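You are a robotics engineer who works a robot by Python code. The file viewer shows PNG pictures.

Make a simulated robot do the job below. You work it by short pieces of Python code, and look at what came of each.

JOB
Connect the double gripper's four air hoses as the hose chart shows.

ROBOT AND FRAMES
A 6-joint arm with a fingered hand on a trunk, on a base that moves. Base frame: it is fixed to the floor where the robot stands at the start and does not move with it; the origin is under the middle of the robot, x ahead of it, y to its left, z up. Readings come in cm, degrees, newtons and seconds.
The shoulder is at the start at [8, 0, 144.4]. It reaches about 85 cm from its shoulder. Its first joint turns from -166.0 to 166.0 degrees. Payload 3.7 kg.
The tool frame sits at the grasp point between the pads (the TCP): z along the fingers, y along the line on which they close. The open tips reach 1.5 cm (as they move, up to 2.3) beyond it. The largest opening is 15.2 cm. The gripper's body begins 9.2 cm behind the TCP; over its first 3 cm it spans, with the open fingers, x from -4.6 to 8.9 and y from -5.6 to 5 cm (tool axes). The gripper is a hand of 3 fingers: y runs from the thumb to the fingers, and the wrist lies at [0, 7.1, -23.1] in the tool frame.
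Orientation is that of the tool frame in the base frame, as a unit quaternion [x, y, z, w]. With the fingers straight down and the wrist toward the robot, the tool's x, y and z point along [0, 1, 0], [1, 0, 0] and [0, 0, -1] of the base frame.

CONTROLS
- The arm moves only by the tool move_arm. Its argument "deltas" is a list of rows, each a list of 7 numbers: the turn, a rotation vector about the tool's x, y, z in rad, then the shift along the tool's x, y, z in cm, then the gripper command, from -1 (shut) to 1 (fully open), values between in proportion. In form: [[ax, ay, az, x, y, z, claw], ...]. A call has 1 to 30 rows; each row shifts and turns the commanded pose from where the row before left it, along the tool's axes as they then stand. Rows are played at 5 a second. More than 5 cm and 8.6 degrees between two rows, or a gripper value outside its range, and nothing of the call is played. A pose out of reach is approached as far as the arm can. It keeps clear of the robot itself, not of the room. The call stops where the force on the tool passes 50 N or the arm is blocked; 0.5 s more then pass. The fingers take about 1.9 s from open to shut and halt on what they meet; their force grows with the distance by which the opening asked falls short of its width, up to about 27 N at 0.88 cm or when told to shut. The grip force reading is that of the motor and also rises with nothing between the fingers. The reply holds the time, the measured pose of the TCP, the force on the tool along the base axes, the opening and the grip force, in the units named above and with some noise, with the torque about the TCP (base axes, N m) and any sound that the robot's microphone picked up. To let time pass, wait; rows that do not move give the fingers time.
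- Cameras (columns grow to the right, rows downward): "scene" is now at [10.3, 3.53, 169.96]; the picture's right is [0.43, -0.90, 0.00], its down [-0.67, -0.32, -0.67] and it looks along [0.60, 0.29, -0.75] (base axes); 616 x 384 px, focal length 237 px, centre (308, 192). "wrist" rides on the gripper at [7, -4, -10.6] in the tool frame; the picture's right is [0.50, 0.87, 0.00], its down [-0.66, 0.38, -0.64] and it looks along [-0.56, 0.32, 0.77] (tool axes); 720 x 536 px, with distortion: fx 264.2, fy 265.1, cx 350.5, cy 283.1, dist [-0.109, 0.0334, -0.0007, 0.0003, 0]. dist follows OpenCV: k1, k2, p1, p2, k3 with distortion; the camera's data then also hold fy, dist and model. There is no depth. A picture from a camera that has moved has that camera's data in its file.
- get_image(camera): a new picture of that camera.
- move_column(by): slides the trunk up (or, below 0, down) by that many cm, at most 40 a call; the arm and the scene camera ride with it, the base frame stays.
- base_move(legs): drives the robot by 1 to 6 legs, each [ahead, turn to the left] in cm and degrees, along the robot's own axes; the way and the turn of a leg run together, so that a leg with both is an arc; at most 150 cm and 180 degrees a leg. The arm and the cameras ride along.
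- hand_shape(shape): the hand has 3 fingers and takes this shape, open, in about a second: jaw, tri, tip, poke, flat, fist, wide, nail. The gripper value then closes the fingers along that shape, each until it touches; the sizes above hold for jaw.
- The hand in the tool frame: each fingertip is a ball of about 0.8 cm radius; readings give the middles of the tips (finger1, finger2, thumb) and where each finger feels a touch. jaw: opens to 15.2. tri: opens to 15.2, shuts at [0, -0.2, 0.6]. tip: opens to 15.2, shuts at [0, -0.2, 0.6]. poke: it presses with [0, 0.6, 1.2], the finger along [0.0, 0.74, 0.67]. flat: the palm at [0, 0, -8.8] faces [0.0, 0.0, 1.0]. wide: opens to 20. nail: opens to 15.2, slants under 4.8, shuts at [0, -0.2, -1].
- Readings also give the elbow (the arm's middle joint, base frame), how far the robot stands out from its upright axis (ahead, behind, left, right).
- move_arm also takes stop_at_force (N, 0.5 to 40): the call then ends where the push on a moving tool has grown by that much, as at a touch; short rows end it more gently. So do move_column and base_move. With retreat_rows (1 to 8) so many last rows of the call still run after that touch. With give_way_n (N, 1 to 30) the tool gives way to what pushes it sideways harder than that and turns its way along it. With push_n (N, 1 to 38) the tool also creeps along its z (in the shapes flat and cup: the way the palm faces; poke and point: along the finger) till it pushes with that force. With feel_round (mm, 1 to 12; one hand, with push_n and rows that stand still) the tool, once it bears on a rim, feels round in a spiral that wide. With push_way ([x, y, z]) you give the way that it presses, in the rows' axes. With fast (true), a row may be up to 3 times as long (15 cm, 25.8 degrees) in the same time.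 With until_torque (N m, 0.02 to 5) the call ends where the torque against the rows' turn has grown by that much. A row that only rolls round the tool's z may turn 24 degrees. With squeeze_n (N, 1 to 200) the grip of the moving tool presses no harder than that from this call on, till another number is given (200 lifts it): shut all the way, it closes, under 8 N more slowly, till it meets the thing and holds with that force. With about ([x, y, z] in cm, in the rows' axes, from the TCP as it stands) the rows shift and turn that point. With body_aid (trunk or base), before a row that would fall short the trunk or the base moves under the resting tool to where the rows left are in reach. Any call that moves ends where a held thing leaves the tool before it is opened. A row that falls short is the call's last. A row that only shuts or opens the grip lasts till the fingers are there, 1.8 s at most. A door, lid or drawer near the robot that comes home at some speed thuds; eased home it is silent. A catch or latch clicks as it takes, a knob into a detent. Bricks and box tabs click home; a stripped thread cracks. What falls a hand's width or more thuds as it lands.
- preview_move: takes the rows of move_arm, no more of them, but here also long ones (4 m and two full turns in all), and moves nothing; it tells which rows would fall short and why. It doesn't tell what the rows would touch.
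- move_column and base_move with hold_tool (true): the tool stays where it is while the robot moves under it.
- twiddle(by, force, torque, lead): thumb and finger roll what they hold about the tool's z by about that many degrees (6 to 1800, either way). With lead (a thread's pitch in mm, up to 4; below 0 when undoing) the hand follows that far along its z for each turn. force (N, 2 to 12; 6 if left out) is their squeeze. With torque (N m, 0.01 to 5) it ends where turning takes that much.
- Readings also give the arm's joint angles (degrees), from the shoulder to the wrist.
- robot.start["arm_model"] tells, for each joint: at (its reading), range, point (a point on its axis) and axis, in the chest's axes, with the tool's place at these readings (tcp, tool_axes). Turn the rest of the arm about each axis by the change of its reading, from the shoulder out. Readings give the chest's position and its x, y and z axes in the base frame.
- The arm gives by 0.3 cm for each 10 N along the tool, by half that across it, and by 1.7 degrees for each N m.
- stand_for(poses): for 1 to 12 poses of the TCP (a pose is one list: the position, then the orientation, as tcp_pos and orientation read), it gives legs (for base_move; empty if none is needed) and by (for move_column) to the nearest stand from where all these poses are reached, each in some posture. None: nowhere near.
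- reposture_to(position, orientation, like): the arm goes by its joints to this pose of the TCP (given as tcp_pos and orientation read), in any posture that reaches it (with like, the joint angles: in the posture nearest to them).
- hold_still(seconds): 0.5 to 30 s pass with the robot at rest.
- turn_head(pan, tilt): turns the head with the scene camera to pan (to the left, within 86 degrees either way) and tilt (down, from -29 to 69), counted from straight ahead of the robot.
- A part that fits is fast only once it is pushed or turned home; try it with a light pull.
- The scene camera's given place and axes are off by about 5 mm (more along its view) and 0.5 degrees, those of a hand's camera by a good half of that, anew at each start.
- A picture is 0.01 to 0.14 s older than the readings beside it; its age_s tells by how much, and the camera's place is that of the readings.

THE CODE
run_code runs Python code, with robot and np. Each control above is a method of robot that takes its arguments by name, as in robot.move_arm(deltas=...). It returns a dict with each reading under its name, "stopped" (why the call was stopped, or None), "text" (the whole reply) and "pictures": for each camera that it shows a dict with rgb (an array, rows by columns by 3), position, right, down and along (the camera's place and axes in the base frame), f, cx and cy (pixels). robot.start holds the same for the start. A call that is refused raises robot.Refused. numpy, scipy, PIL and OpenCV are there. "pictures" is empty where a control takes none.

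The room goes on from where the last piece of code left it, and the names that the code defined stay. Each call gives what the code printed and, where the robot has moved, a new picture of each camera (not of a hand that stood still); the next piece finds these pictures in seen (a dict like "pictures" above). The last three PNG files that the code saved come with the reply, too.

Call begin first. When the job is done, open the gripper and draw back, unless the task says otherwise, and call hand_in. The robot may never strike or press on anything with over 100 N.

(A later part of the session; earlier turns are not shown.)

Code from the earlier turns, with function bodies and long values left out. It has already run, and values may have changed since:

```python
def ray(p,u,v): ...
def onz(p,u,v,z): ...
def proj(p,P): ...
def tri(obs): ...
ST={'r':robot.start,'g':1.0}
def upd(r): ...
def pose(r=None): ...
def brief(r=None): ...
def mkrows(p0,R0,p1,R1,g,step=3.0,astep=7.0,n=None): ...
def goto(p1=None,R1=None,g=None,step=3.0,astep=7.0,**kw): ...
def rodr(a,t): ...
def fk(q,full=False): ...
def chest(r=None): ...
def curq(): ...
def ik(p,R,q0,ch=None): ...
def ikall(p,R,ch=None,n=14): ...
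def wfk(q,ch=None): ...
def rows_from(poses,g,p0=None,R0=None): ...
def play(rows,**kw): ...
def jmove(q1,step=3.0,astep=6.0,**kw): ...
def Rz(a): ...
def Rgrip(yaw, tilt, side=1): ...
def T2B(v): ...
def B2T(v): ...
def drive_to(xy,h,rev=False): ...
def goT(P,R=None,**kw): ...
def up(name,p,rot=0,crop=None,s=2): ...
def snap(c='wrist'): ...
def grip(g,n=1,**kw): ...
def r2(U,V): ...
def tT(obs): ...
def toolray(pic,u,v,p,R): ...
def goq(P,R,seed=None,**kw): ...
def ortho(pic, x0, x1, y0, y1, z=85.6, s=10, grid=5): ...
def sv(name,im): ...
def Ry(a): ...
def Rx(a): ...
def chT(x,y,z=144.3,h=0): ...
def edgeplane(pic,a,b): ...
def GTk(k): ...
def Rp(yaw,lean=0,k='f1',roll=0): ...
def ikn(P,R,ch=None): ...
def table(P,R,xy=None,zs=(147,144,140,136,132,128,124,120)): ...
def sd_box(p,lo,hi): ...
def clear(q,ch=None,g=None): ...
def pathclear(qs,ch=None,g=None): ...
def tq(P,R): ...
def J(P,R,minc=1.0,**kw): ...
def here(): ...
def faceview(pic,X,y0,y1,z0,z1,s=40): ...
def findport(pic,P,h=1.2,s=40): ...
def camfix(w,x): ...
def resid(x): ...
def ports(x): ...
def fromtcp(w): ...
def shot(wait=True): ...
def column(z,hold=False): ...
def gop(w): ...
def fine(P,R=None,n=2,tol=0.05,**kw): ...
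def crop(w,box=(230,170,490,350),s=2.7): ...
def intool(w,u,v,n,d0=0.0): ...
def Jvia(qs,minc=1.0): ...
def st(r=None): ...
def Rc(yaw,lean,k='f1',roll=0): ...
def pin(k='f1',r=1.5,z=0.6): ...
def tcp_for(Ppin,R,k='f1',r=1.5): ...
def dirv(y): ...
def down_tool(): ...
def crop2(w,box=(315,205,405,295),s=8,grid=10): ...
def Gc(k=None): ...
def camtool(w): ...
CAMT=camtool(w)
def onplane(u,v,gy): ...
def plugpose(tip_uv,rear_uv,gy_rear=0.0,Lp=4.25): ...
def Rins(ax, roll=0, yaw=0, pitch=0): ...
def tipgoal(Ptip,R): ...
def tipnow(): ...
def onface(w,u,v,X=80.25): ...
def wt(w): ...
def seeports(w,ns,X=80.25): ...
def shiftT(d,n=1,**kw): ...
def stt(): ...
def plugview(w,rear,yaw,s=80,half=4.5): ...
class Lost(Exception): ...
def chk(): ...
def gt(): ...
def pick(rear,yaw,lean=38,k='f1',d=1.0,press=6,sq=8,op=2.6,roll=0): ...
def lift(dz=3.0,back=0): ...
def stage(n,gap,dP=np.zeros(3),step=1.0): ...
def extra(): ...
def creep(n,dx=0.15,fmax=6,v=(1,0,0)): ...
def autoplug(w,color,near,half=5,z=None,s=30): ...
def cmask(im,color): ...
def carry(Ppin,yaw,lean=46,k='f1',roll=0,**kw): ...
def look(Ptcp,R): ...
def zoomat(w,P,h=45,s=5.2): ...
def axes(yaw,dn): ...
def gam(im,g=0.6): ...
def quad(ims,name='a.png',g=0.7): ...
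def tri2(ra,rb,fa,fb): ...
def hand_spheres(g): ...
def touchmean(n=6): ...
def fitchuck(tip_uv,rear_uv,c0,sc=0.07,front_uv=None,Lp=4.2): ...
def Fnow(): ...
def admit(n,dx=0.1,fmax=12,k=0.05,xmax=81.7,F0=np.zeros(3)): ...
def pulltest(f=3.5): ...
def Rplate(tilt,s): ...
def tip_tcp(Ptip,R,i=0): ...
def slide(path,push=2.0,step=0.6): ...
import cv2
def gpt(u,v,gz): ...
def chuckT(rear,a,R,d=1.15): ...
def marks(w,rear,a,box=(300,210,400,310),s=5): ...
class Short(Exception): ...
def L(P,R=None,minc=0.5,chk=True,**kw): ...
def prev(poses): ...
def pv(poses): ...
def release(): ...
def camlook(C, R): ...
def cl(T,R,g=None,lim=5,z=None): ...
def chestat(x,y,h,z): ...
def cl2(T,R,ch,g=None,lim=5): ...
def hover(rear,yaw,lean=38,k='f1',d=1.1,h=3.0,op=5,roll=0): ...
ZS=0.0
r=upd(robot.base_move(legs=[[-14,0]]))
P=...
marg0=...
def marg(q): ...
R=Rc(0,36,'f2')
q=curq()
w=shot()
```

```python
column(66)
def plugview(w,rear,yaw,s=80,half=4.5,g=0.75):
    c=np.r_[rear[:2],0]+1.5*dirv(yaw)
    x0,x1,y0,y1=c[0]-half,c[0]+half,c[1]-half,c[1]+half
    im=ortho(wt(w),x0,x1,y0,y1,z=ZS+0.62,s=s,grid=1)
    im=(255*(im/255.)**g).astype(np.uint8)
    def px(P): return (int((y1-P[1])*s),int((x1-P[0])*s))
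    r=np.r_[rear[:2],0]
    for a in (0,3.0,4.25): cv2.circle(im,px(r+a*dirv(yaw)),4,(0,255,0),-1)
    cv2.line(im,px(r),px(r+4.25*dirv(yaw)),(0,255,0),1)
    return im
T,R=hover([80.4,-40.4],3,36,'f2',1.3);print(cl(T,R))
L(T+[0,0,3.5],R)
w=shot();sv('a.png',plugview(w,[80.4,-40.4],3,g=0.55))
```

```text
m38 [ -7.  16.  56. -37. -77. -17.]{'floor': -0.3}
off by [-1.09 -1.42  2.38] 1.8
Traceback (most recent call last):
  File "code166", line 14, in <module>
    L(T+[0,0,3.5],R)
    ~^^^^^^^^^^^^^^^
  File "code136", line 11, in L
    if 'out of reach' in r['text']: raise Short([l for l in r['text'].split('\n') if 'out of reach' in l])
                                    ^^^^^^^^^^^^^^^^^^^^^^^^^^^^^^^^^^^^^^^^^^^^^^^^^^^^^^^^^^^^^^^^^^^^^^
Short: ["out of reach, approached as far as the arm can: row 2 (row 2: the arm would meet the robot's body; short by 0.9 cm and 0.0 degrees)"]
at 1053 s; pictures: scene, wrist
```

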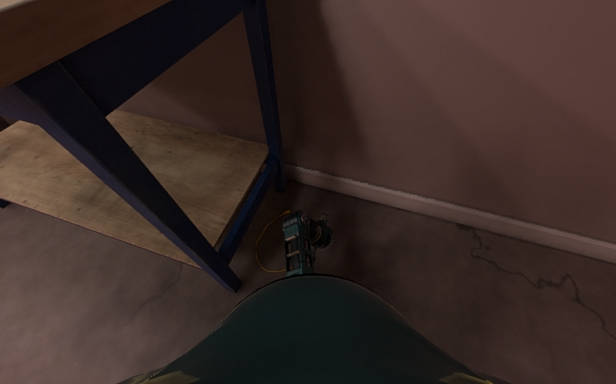

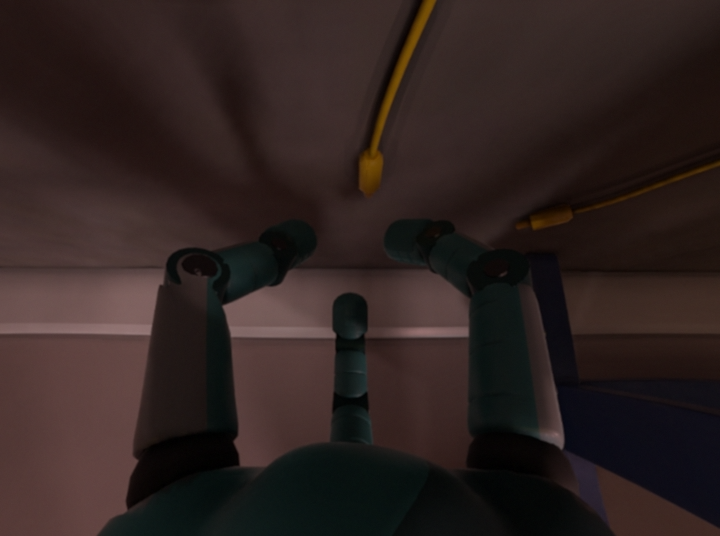

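```python
print(ST['r']['elbow'],curq())
r=upd(robot.base_move(legs=[[-6,0]]));print(r['stopped'],B2T(list(r['robot x, y, heading'][:2])+[0]),here())
print(cl(T,R),pv([(T+[0,0,3.5],R),(T+[0,0,-0.4],R)]))
rows=rows_from([(T2B(T+[0,0,3.5]),R),(T2B(T+[0,0,-0.4]),R)],ST['g']);print(robot.preview_move(deltas=rows)['text'])
```

```text
[52.93, -38.39, 32.62] [ -6.3   9.5  79.2 -36.  -91.4 -25.9]
None [ 24.89 -54.75   0.  ] [ 74.94 -43.37   7.84]
far would fall short: row 2 (row 2: the arm is stretched; short by 0.3 cm and 0.0 degrees; no clear posture reache
would fall short: row 2 (row 2: the arm is stretched; short by 0.3 cm and 0.0 degrees; no clear posture reaches the last pose from here; with body_aid the robot looks for a place from which the rows are in reach)
fingertips at the last pose, as now bent (base frame): [[86.2, -24.5, 0.1], [90.1, -26.2, 2.6], [87.2, -29.2, 0.1]]
at 1054 s; pictures: scene, wrist
```

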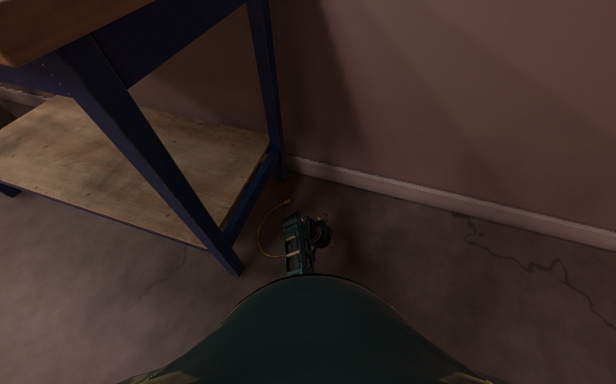

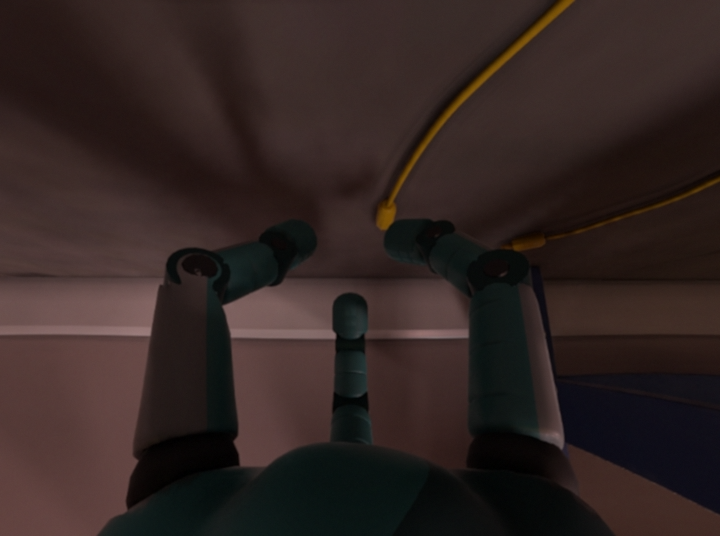

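```python
column(64.3)
r=upd(robot.base_move(legs=[[1.5,0]]));print(r['stopped'],B2T(list(r['robot x, y, heading'][:2])+[0]),here(),chest()[0])
print(cl(T,R),pv([(T+[0,0,3.5],R),(T+[0,0,-0.6],R)]))
```

```text
None [ 26.04 -54.39   0.  ] [ 76.45 -42.95   7.74] [ 34.24 -49.15  65.66]
m34 [ -6.  28.  36. -39. -71. -12.]{'floor': -0.3} OK
at 1055 s; pictures: scene, wrist
```

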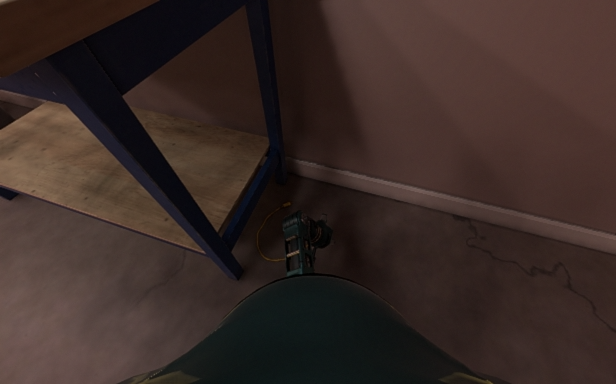

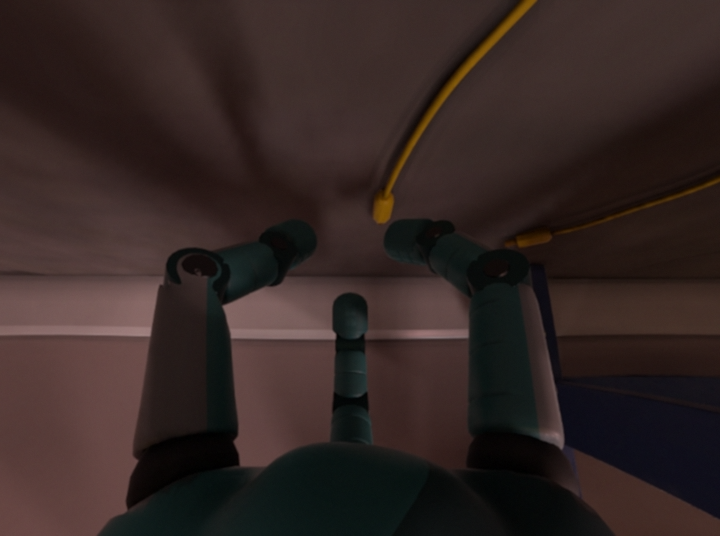

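```python
L(T+[0,0,3.2],R)
w=shot();sv('a.png',plugview(w,[80.4,-40.4],3,g=0.55))
```

```text
at 1057 s; pictures: scene, wrist, a.png
```

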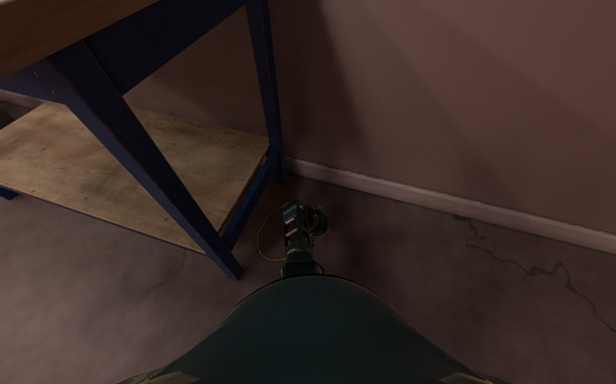

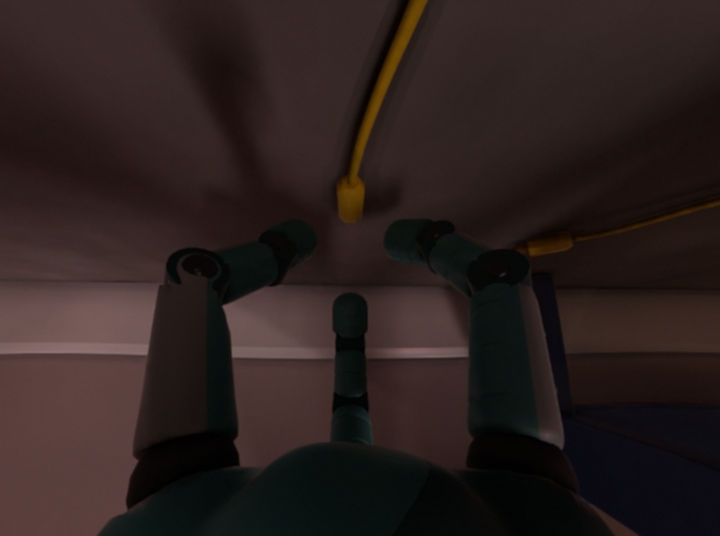

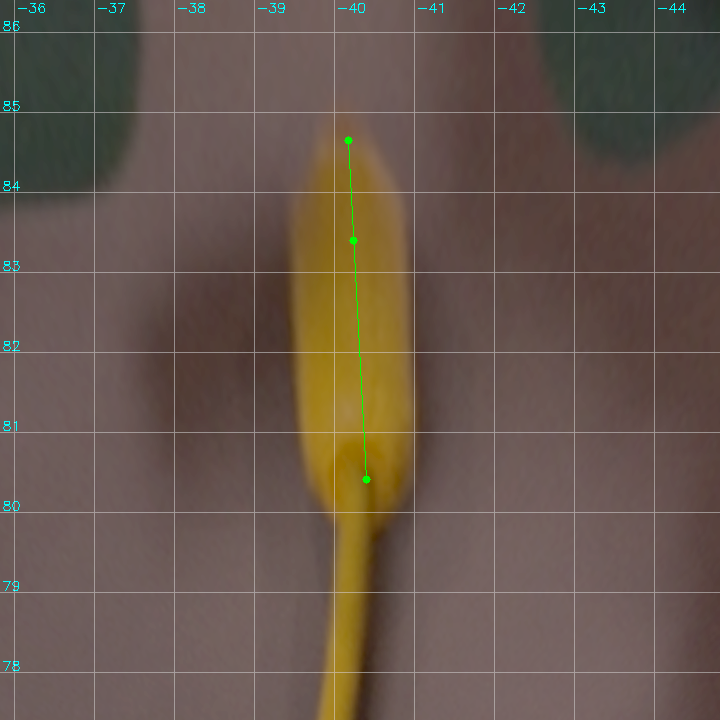

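```python
ims=pick([80.4,-40.28],3,36,k='f2',d=1.0)
lift(2.5)
ims.append(crop(shot(False)));quad(ims,g=0.55)
```

```text
STOP stopped in row 8: the force on the tool changed by as much as was asked; the commanded pose now lies on the row's line, as far along as the tool got
off by [ 0.02 -0.1   0.67] 0.3
[ 0.   -0.1   0.37]
  G tips [[2.22, -0.01, -0.51], [-1.05, -1.77, -0.58], [-1.06, 1.79, -0.66]] touch [None, None, [-0.66, 2.2, -1.54]] op 2.55 gf 0.0 F [-0.81  0.03  1.3 ] z 2.13
  G tips [[1.73, 0.06, -0.53], [-0.9, -1.51, -0.48], [-0.8, 1.34, -0.5]] touch [[1.3, 0.43, -0.97], None, [-0.31, 1.55, -1.14]] op 2.16 gf 0.7 F [-1.73 -0.5   5.22] z 1.88
  G tips [[1.62, 0.01, -0.47], [-0.89, -1.4, -0.55], [-0.8, 1.35, -0.37]] touch [[1.09, 0.35, -0.48], None, [-0.49, 1.57, -1.13]] op 2.15 gf 5.1 F [-1.37 -0.64  5.95] z 1.85
  G tips [[1.43, -0.04, -0.42], [-0.48, -0.81, -0.13], [-0.66, 1.27, -0.4]] touch [[0.93, 0.34, -0.48], [-0.36, -0.6, -1.05], [-0.28, 1.19, -0.76]] op 2.06 gf 7.8 F [-0.72 -1.13  4.76] z 1.84
  G tips [[1.31, -0.13, -0.39], [-0.43, -0.89, -0.19], [-0.73, 1.38, -0.49]] touch [[0.79, 0.37, -0.47], [-0.31, -0.66, -1.13], [-0.27, 1.22, -0.59]] op 1.85 gf 7.9 F [ 0.03  0.2  -0.5 ] z 2.49
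  G tips [[1.31, -0.13, -0.39], [-0.53, -0.79, -0.17], [-0.73, 1.38, -0.49]] touch [[0.78, 0.39, -0.51], [-0.25, -0.59, -1.25], [-0.23, 1.18, -0.63]] op 1.87 gf 8.2 F [-0.49  0.08 -0.4 ] z 4.30
at 1069 s; pictures: scene, wrist, a.png
```

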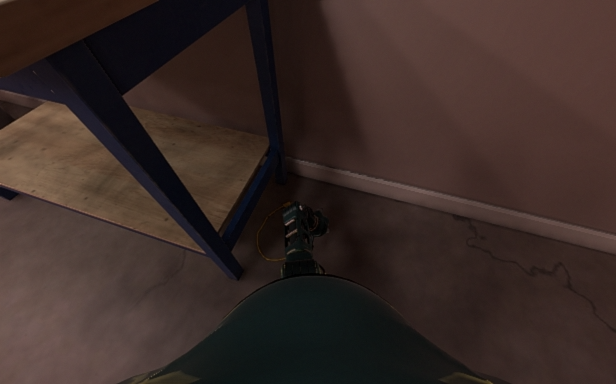

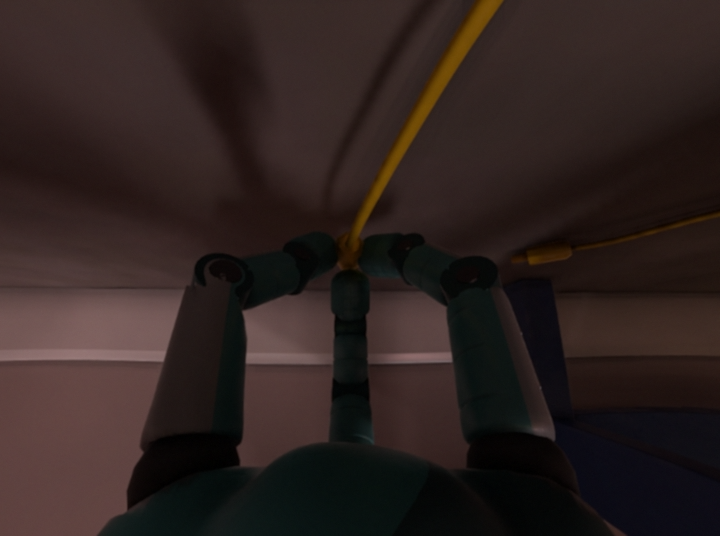

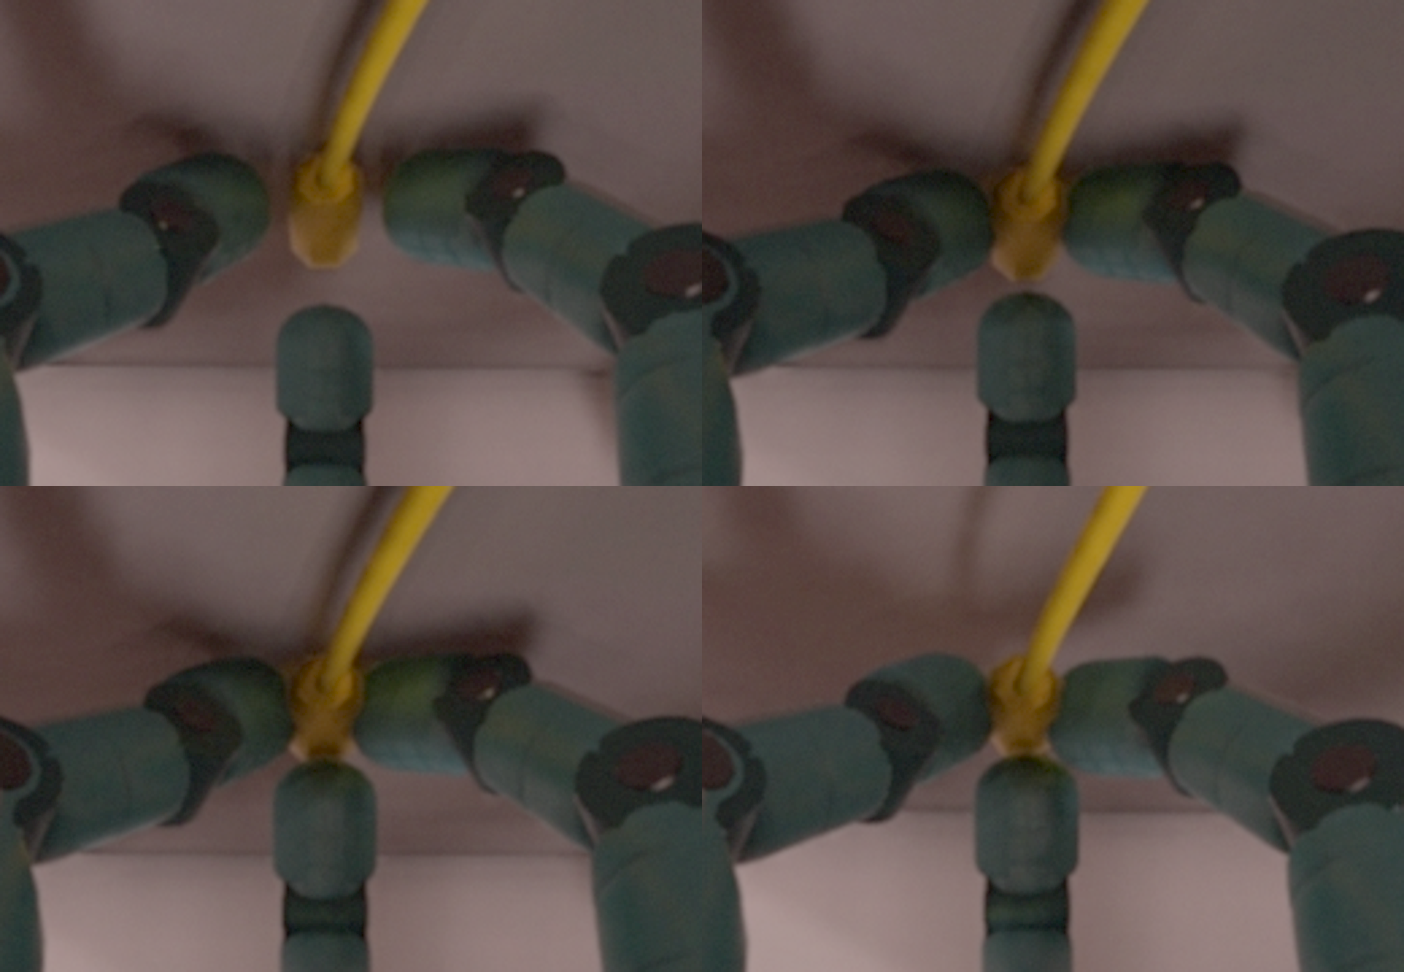

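```python
carry([78,-42,13],3,38,'f2',step=1.0)
column(100);chk();gt();ims=[cv2.resize(shot(False)['rgb'],None,fx=0.8,fy=0.8)]
column(125);chk();gt();ims.append(cv2.resize(shot(False)['rgb'],None,fx=0.8,fy=0.8))
column(147);chk();gt();ims.append(cv2.resize(shot()['rgb'],None,fx=0.8,fy=0.8))
quad(ims,g=0.6);print(here())
```

```text
G tips [[1.34, -0.07, -0.41], [-0.53, -0.79, -0.17], [-0.73, 1.38, -0.49]] touch [[0.81, 0.38, -0.42], [-0.23, -0.6, -1.21], [-0.14, 1.08, -0.6]] op 1.94 gf 7.8 F [-0.    0.61  0.5 ] z 13.77
  G tips [[1.26, 0.04, -0.45], [-0.32, -0.49, -0.09], [-0.67, 1.12, -0.37]] touch [[0.9, 0.39, -0.57], None, [-0.13, 0.96, -0.62]] op 1.71 gf 7.8 F [-0.15  0.33  0.1 ] z 47.92
  G tips [[1.26, 0.04, -0.45], [-0.39, -0.7, -0.22], [-0.62, 1.14, -0.54]] touch [[0.79, 0.34, -0.65], [-0.21, -0.41, -1.11], [-0.18, 0.95, -0.72]] op 1.66 gf 7.8 F [ 0.03 -0.41  0.5 ] z 72.95
STOP the held thing left the tool; the commanded pose is now the measured one
Traceback (most recent call last):
  File "code171", line 5, in <module>
    column(147);chk();gt();ims.append(cv2.resize(shot()['rgb'],None,fx=0.8,fy=0.8))
                ~~~^^
  File "code61", line 5, in chk
    if s and 'left the tool' in s: raise Lost(s)
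                                   ^^^^^^^^^^^^^
Lost: the held thing left the tool; the commanded pose is now the measured one
at 1085 s; pictures: scene, wrist
```

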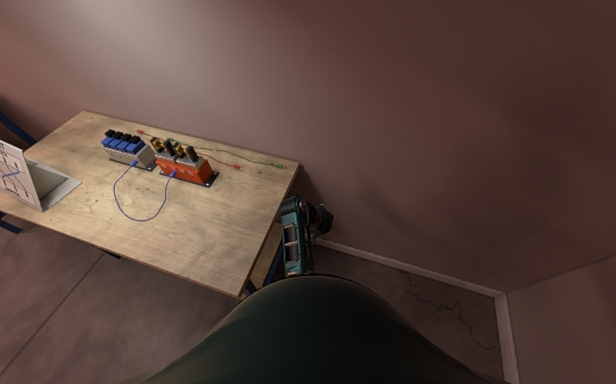

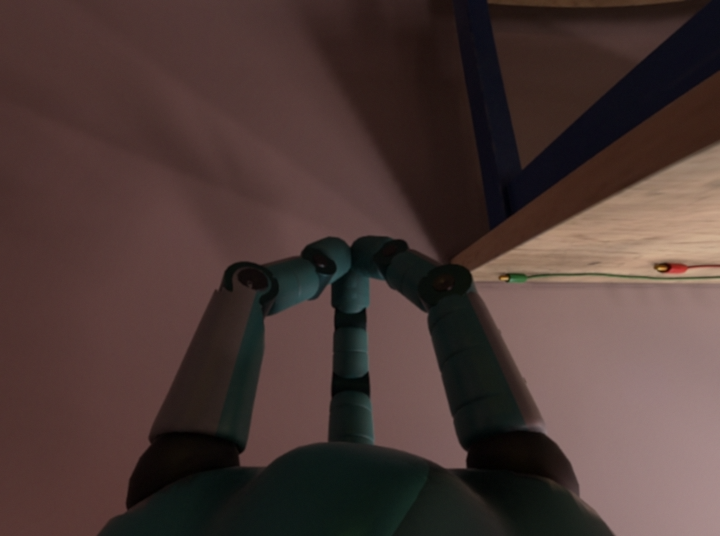

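```python
print(ST['r']['text'])
grip(gop(5),3)
for y in (0,30,60,90,-30,-60,-90):
    R=Rc(y,0,'f1');print(y,cl([70,-42,80],R),B2T(R@CAMT['along']).round(2))
```

```text
clock: 1084.5
tcp_pos: [83.93, -28.96, 91.14]
orientation: [0.146, 0.935, 0.117, 0.3]
force: [-0.1, -0.3, -0.7]
moment: [-0.01, -0.01, 0.0]
opening: 0.28
grip_force: 0.0
shape: jaw
fingertips: [[0.93, 0.48, 0.6], [-0.93, 0.58, 0.61], [-0.01, -0.95, 0.56]]
joint angles: [-6.5, 11.1, 0.0, 90.8, -37.2, -99.8, -34.3]
elbow: [49.3, -40.15, 109.42]
trunk travel left (down, up): [-78.5, 5.5]
robot x, y, heading: [34.38, -49.54, 27.5]
stands out: [56.3, 26.8, 30.4, 30.4]
chest position: [34.25, -49.17, 142.44]
chest axes: [[0.8897, 0.4566, -0.0003], [-0.4566, 0.8897, 0.0], [0.0002, 0.0001, 1.0]]
head pan, tilt: [0.1, 55.0]
heard: thud, thud
stopped: the held thing left the tool; the commanded pose is now the measured one
0 m19 [ 13.  20.  58.  36. -96.  63.]{} [-0.31 -0.56 -0.77]
30 m10 [  10.   28.   46.   24. -105.   38.]{} [ 0.01 -0.64 -0.77]
60 m7 [   6.   33.   36.    8. -108.   12.]{} [ 0.32 -0.55 -0.77]
90 m7 [   1.   33.   36.   -9. -108.  -13.]{} [ 0.56 -0.31 -0.77]
-30 m34 [ 14.  13.  69.  40. -81.  88.]{} [-0.55 -0.32 -0.77]
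-60 m31 [ 12.   6.  78.  36. -63. 115.]{} [-0.64 -0.01 -0.77]
-90 m18 [  7.   3.  83.  16. -48. 154.]{} [-0.56  0.31 -0.77]
at 1086 s; pictures: scene, wrist
```

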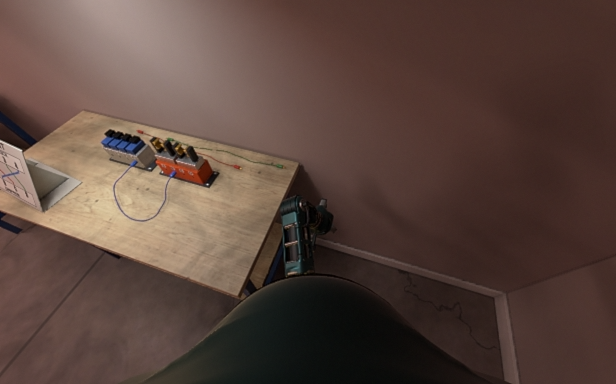

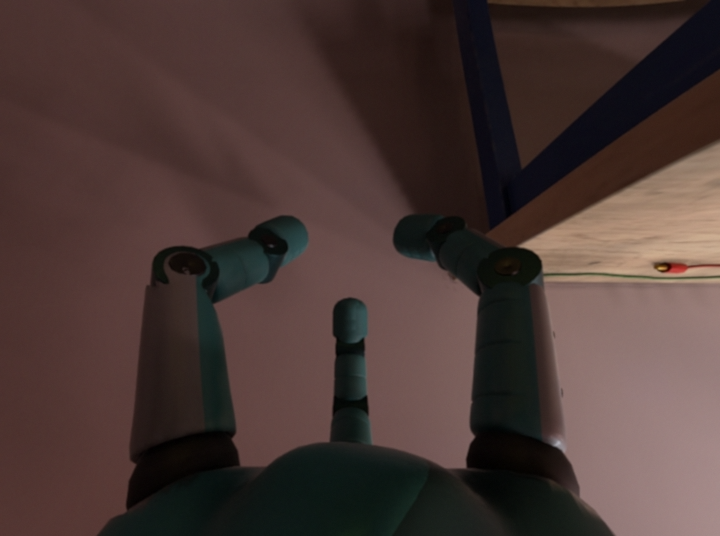

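```python
L([72,-45,90],Rc(0,36,'f2'))
J([70,-45,88],Rc(-20,10,'f1'))
column(105)
w=shot();sv('a.png',gam(ortho(wt(w),45,105,-80,-5,z=0.5,s=14,grid=5),0.55))
```

```text
J clear {}
jmove err [-0.03  0.06 -0.02] [ 0.09  0.12 -0.09  0.28  0.13 -0.04]
at 1098 s; pictures: scene, wrist, a.png
```

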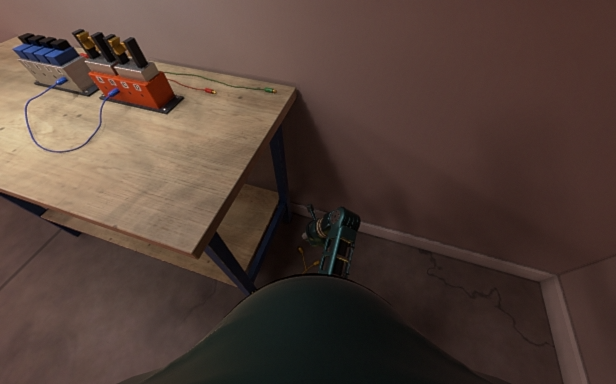

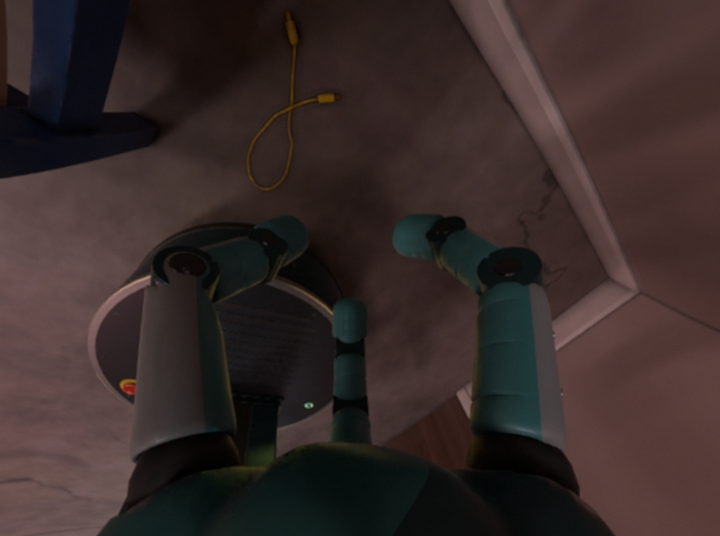

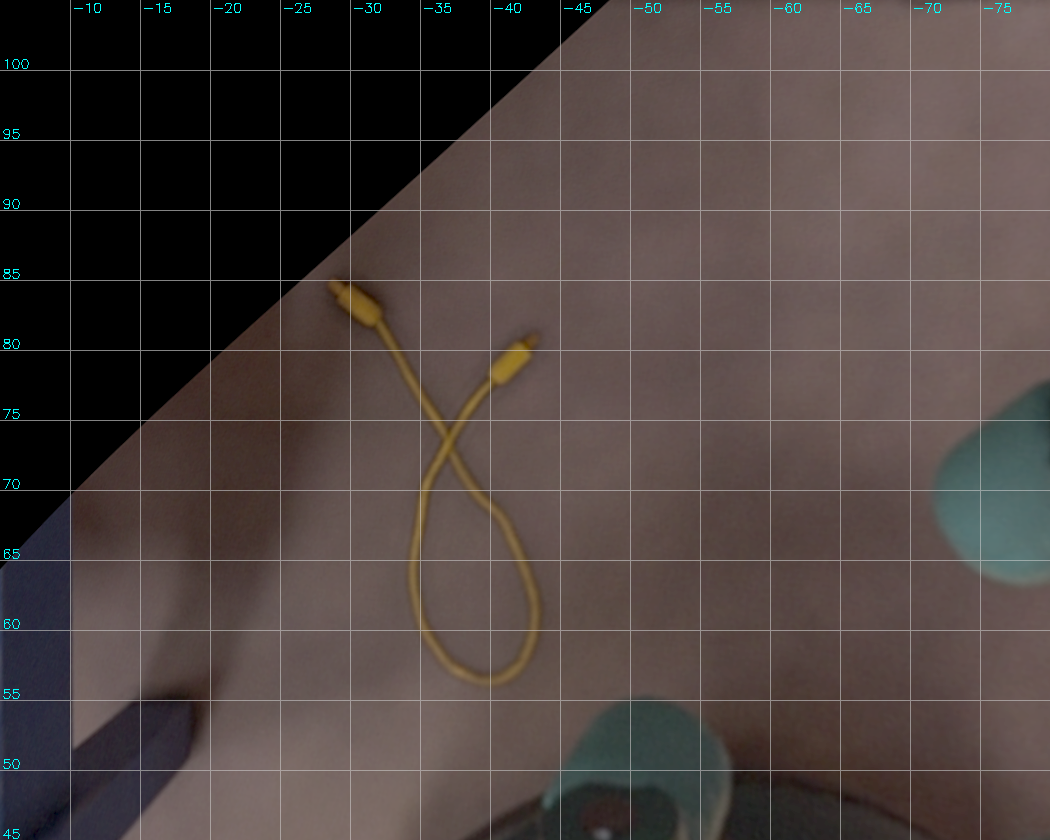

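```python
r=upd(robot.base_move(legs=[[3.5,0]]));print(r['stopped'],B2T(list(r['robot x, y, heading'][:2])+[0]))
for k in ('f1','f2','th'):
    for phi in (138,-42):
        R=Rc(phi,0,k);print(k,phi,cl([83.3,-30.7,1.5],R,gop(3),z=64.5,lim=8),B2T(R@CAMT['position']).round(1))
```

```text
None [ 29.12 -52.99   0.  ]
f1 138 far [-7.7 -2.5 10.5]
f1 -42 far [ 7.7  2.5 10.5]
f2 138 m3 [  -6.   29.   42.   -7.  -31. -169.]{'shelf': 7.3, 'floor': 0.1} [ 6.  -5.4 10.5]
f2 -42 far [-6.   5.4 10.5]
th 138 far [ 1.7  7.9 10.5]
th -42 far [-1.7 -7.9 10.5]
at 1100 s; pictures: scene, wrist
```

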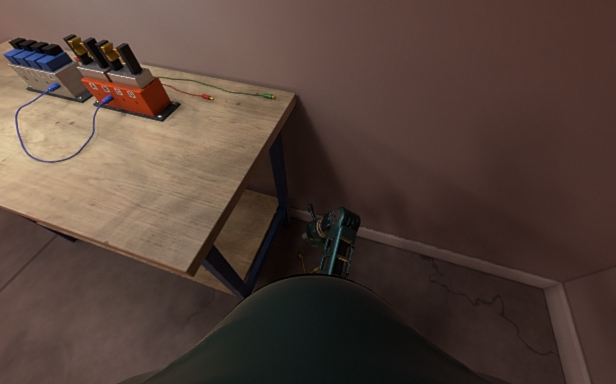

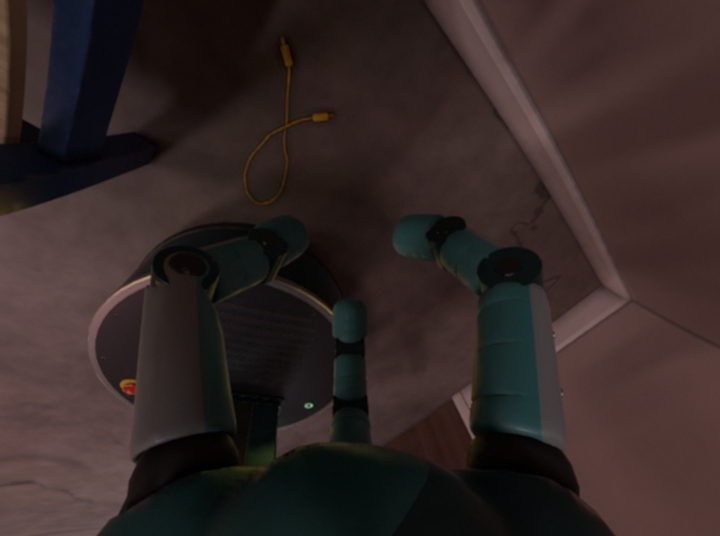

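```python
r=upd(robot.hand_shape(shape='nail'));ST['g']=1.0;print(r['fingertips'],r['opening'])
R=Rc(130,0,'f2')
J([80,-36,52],R)
column(66);print(here())
for wd in (4.8,3.5,2.4):
    grip(gop(wd),4);print(wd,ST['r']['opening'],ST['r']['fingertips'])
print(cl([83.3,-30.7,1.0],R,z=65),pv([([83.3,-30.7,6],R),([83.3,-30.7,0.5],R)]))
```

```text
[[7.22, 4.09, 0.61], [-7.18, 4.21, 0.73], [0.01, -8.33, 0.73]] 14.34
J clear {'apron': 3.8}
jmove err [ 0.12 -0.06 -0.03] [ 0.39  0.26 -0.33  0.42  0.17 -0.21]
[ 79.9  -35.88  13.22]
4.8 4.81 [[2.8, 1.6, -1.01], [-2.89, 1.57, -1.07], [-0.01, -3.3, -0.9]]
3.5 3.41 [[2.26, 1.32, -0.97], [-2.15, 1.23, -1.03], [0.05, -2.6, -0.99]]
2.4 2.36 [[1.66, 0.99, -1.05], [-1.69, 1.0, -0.99], [0.0, -1.98, -1.01]]
m22 [  -7.   32.   34.  -21.  -28. -150.]{'floor': -0.4} OK
at 1123 s; pictures: scene, wrist
```

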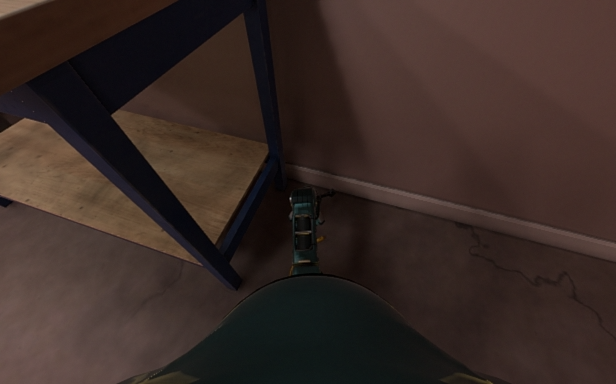

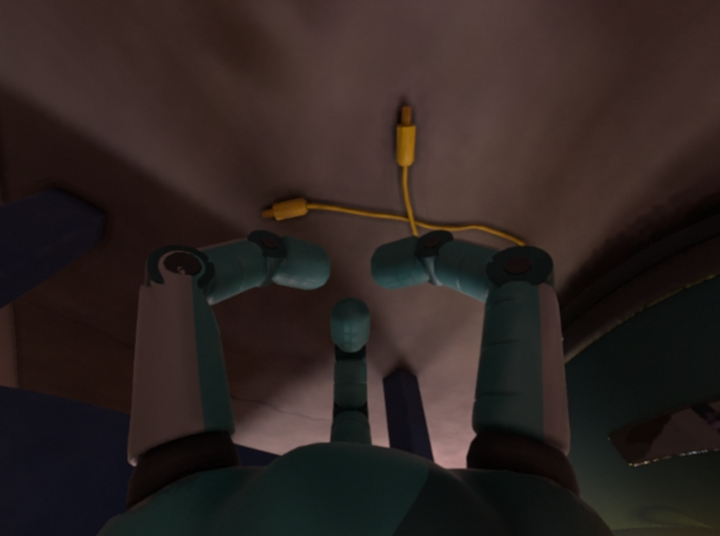

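```python
column(64.3);print(chest()[0])
grip(gop(4),3)
L([83.3,-30.7,4.5],R)
w=shot();sv('a.png',plugview(w,[82.3,-31.8],48,g=0.55))
```

```text
[ 37.32 -47.62  64.15]
at 1127 s; pictures: scene, wrist, a.png
```

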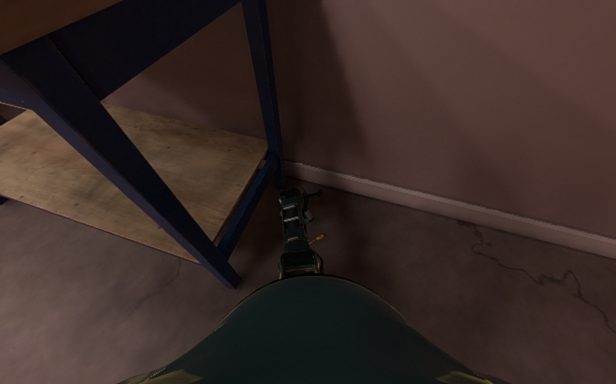

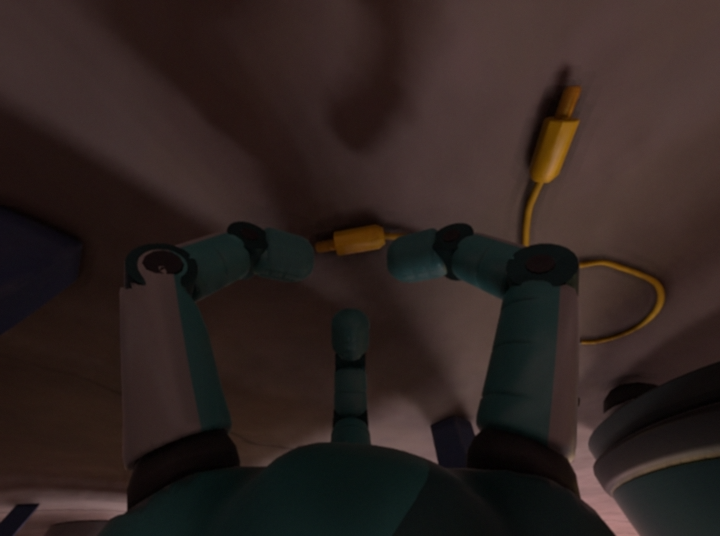

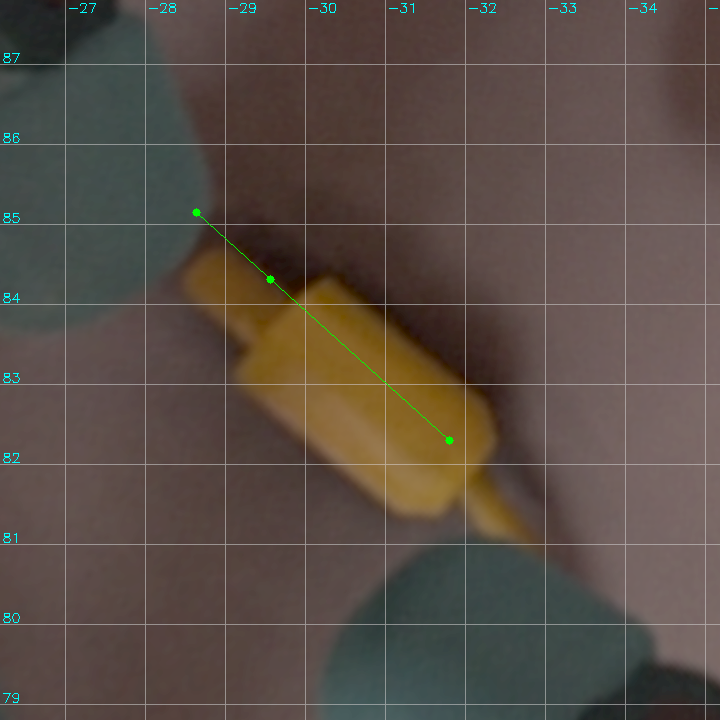

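```python
def vgrip(c,phi,k,op=3.6,sq=5,z0=1.2,zt=-0.9,off=0.55,press=3):
    R=Rc(phi,0,k);P=np.r_[c[:2],ZS]-off*dirv(phi)
    grip(gop(op),3)
    L(P+[0,0,z0+0.6],R,chk=False,step=1.5);fine(P+[0,0,z0],R)
    L(P+[0,0,zt],R,chk=False,step=0.15,stop_at_force=3);print(here()-P);st()
    ims=[crop(shot(False))]
    grip(gop(op),4,push_n=press);st()
    grip(-1,8,squeeze_n=sq,push_n=press);st();ims.append(crop(shot(False)))
    return ims
print(cl([83.2,-31.25,-0.6],Rc(134,0,'f2')))
ims=vgrip([82.8,-30.85],134,'f2')
shiftT([0,0,2.4],3);st();ims.append(crop(shot()));st()
quad(ims,g=0.55)
```

```text
m14 [  -6.   33.   30.  -16.  -24. -158.]{'floor': -2.0}
STOP stopped in row 12: the force on the tool changed by as much as was asked; the commanded pose now lies on the row's line, as far along as the tool got
off by [0.24 0.09 0.77] 0.1
[ 0.25  0.05 -0.13]
op 3.58 gf 0.1 tips [[2.37, 1.31, -0.96], [-2.28, 1.3, -0.97], [0.02, -2.68, -1.03]] touch [None, None, [-0.01, -2.62, -0.15]] F [-0.6, -0.3, 1.1] at [ 83.44 -31.19  -0.13] stopped in row 12: the force on the tool changed by as much as was asked; the commanded pose now lies on the row's line, as far along as the tool got 
op 3.61 gf 0.0 tips [[2.37, 1.31, -0.96], [-2.28, 1.3, -0.97], [0.02, -2.68, -1.03]] touch [[2.02, 1.23, -0.15], [-2.08, 1.25, -0.2], [0.03, -2.49, -0.18]] F [-0.68, -0.42, 3.15] at [ 83.46 -31.17  -0.14]  
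op 1.93 gf 5.2 tips [[1.41, 0.82, -1.05], [-1.52, 0.9, -0.99], [0.06, -1.73, -1.08]] touch [[0.89, 0.91, -0.82], [-1.21, 0.63, -0.7], [-0.53, -1.32, -0.96]] F [-0.46, -0.21, 2.74] at [ 83.39 -31.15  -0.18]  
op 1.85 gf 3.5 tips [[1.49, 0.82, -0.98], [-1.71, 0.88, -1.0], [-0.1, -1.77, -0.99]] touch [[0.83, 0.93, -0.98], [-0.98, 0.57, -0.96], [-0.49, -1.32, -1.04]] F [-1.7, -0.8, 0.5] at [ 83.3  -31.22   2.1 ]  
op 1.86 gf 3.6 tips [[1.49, 0.82, -0.98], [-1.71, 0.88, -1.0], [-0.1, -1.77, -0.99]] touch [[0.81, 0.97, -1.01], [-0.93, 0.6, -1.05], [-0.46, -1.32, -0.91]] F [0.01, 0.19, 0.06] at [ 83.28 -31.24   2.08]
at 1138 s; pictures: scene, wrist, a.png
```

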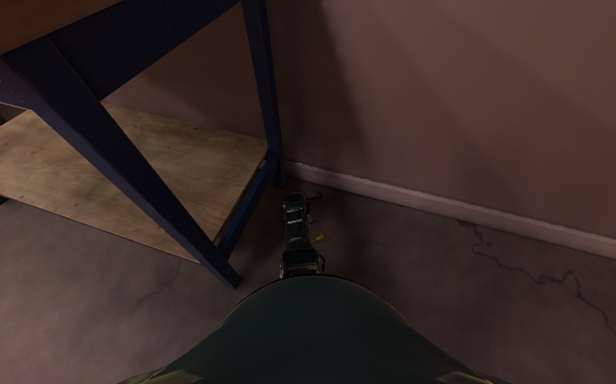

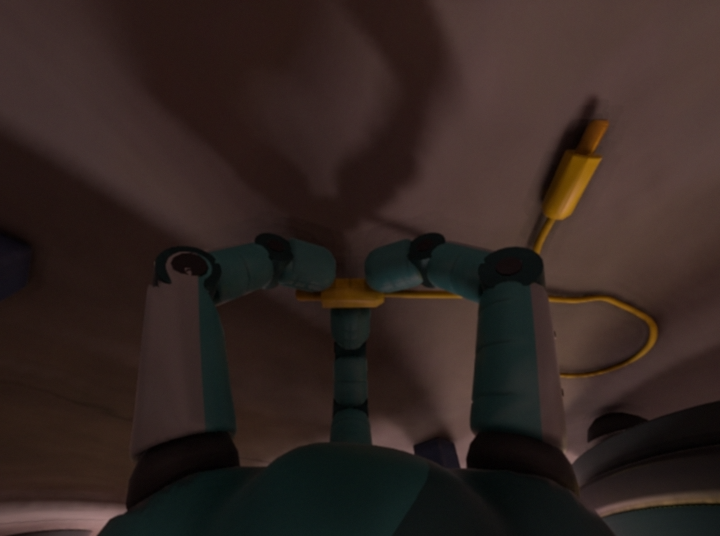

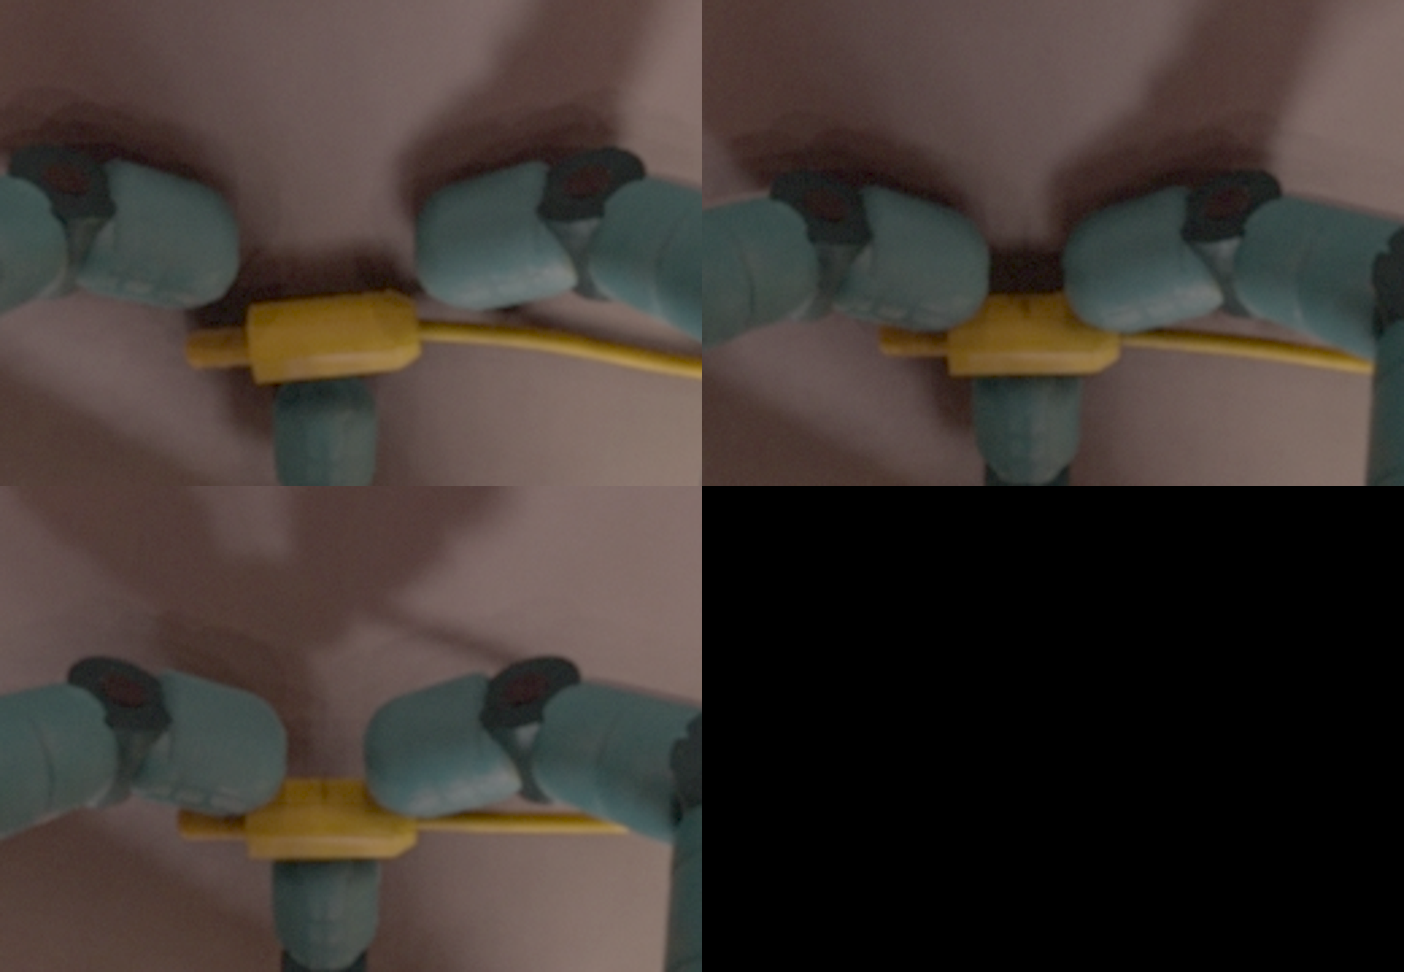

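```python
bx2=(300,250,400,330)
ims=[crop2(shot(False),bx2,6)]
grip(-1,3,squeeze_n=9);st()
L([80,-36,14],None,step=1.0);chk();st()
ims.append(crop2(shot(),bx2,6))
upd(robot.hold_still(seconds=12));st();ims.append(crop2(shot(False),bx2,6))
upd(robot.hold_still(seconds=12));st();ims.append(crop2(shot(False),bx2,6))
quad(ims,g=0.8)
```

```text
op 1.83 gf 6.5 tips [[1.36, 0.8, -0.99], [-1.52, 0.87, -1.05], [-0.02, -1.72, -1.12]] touch [[0.77, 0.95, -1.0], [-0.97, 0.59, -0.99], [-0.47, -1.34, -1.13]] F [-0.29, -0.03, -0.24] at [ 83.28 -31.24   2.07]  
Traceback (most recent call last):
  File "code178", line 5, in <module>
    L([80,-36,14],None,step=1.0);chk();st()
    ~^^^^^^^^^^^^^^^^^^^^^^^^^^^
  File "code136", line 6, in L
    qs=[tq(P0+(P-P0)*s,R0@Rot.from_rotvec(rv*s).as_matrix()) for s in np.linspace(0.05,1,20)]
        ~~^^^^^^^^^^^^^^^^^^^^^^^^^^^^^^^^^^^^^^^^^^^^^^^^^^
  File "code25", line 38, in tq
    assert marg(q)>0.5,'limit %s'%q
           ^^^^^^^^^^^
AssertionError: limit [  -3.15   17.77   80.18   -5.39  -58.27 -171.68]
at 1139 s; pictures: scene, wrist
```

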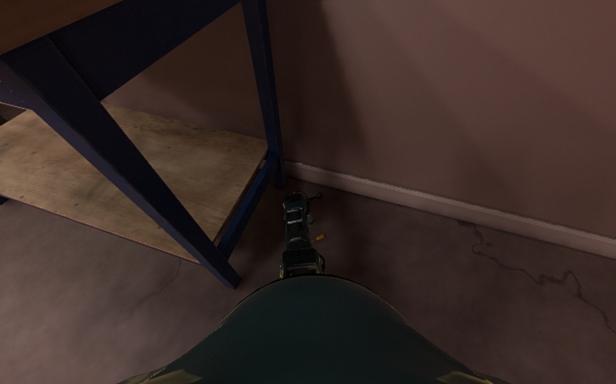

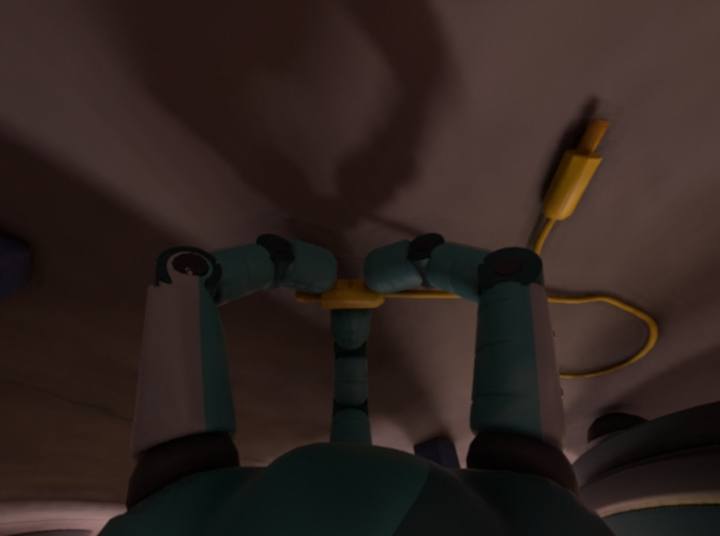

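```python
ims=[crop2(shot(False),bx2,6)]
R=Rc(95,0,'f2');print(cl([80,-38,14],R))
L([80,-38,14],R,step=1.0,astep=4);chk();st()
ims.append(crop2(shot(),bx2,6))
upd(robot.hold_still(seconds=12));st();ims.append(crop2(shot(False),bx2,6))
upd(robot.hold_still(seconds=12));st();ims.append(crop2(shot(False),bx2,6))
quad(ims,g=0.8)
```

```text
m36 [  -5.   18.   89.  -29.  -79. -134.]{}
op 1.81 gf 6.3 tips [[1.36, 0.8, -0.99], [-1.51, 0.9, -1.09], [0.08, -1.73, -0.99]] touch [[0.82, 0.93, -0.98], [-0.99, 0.59, -0.99], [-0.48, -1.33, -1.03]] F [-0.3, -0.4, -0.7] at [ 79.97 -38.03  14.21]  
op 1.76 gf 5.9 tips [[1.32, 0.76, -1.0], [-1.49, 0.87, -1.0], [0.08, -1.73, -0.99]] touch [[0.78, 0.88, -0.94], [-0.95, 0.59, -1.04], [-0.55, -1.26, -0.99]] F [0.01, -0.04, -0.15] at [ 79.99 -38.01  14.2 ]  
op 1.77 gf 6.5 tips [[1.32, 0.76, -1.0], [-1.49, 0.87, -1.0], [0.08, -1.73, -0.99]] touch [[0.78, 0.96, -0.99], [-1.03, 0.6, -0.96], [-0.63, -1.27, -1.01]] F [-0.05, -0.07, -0.21] at [ 79.98 -38.01  14.2 ]
at 1167 s; pictures: scene, wrist, a.png
```

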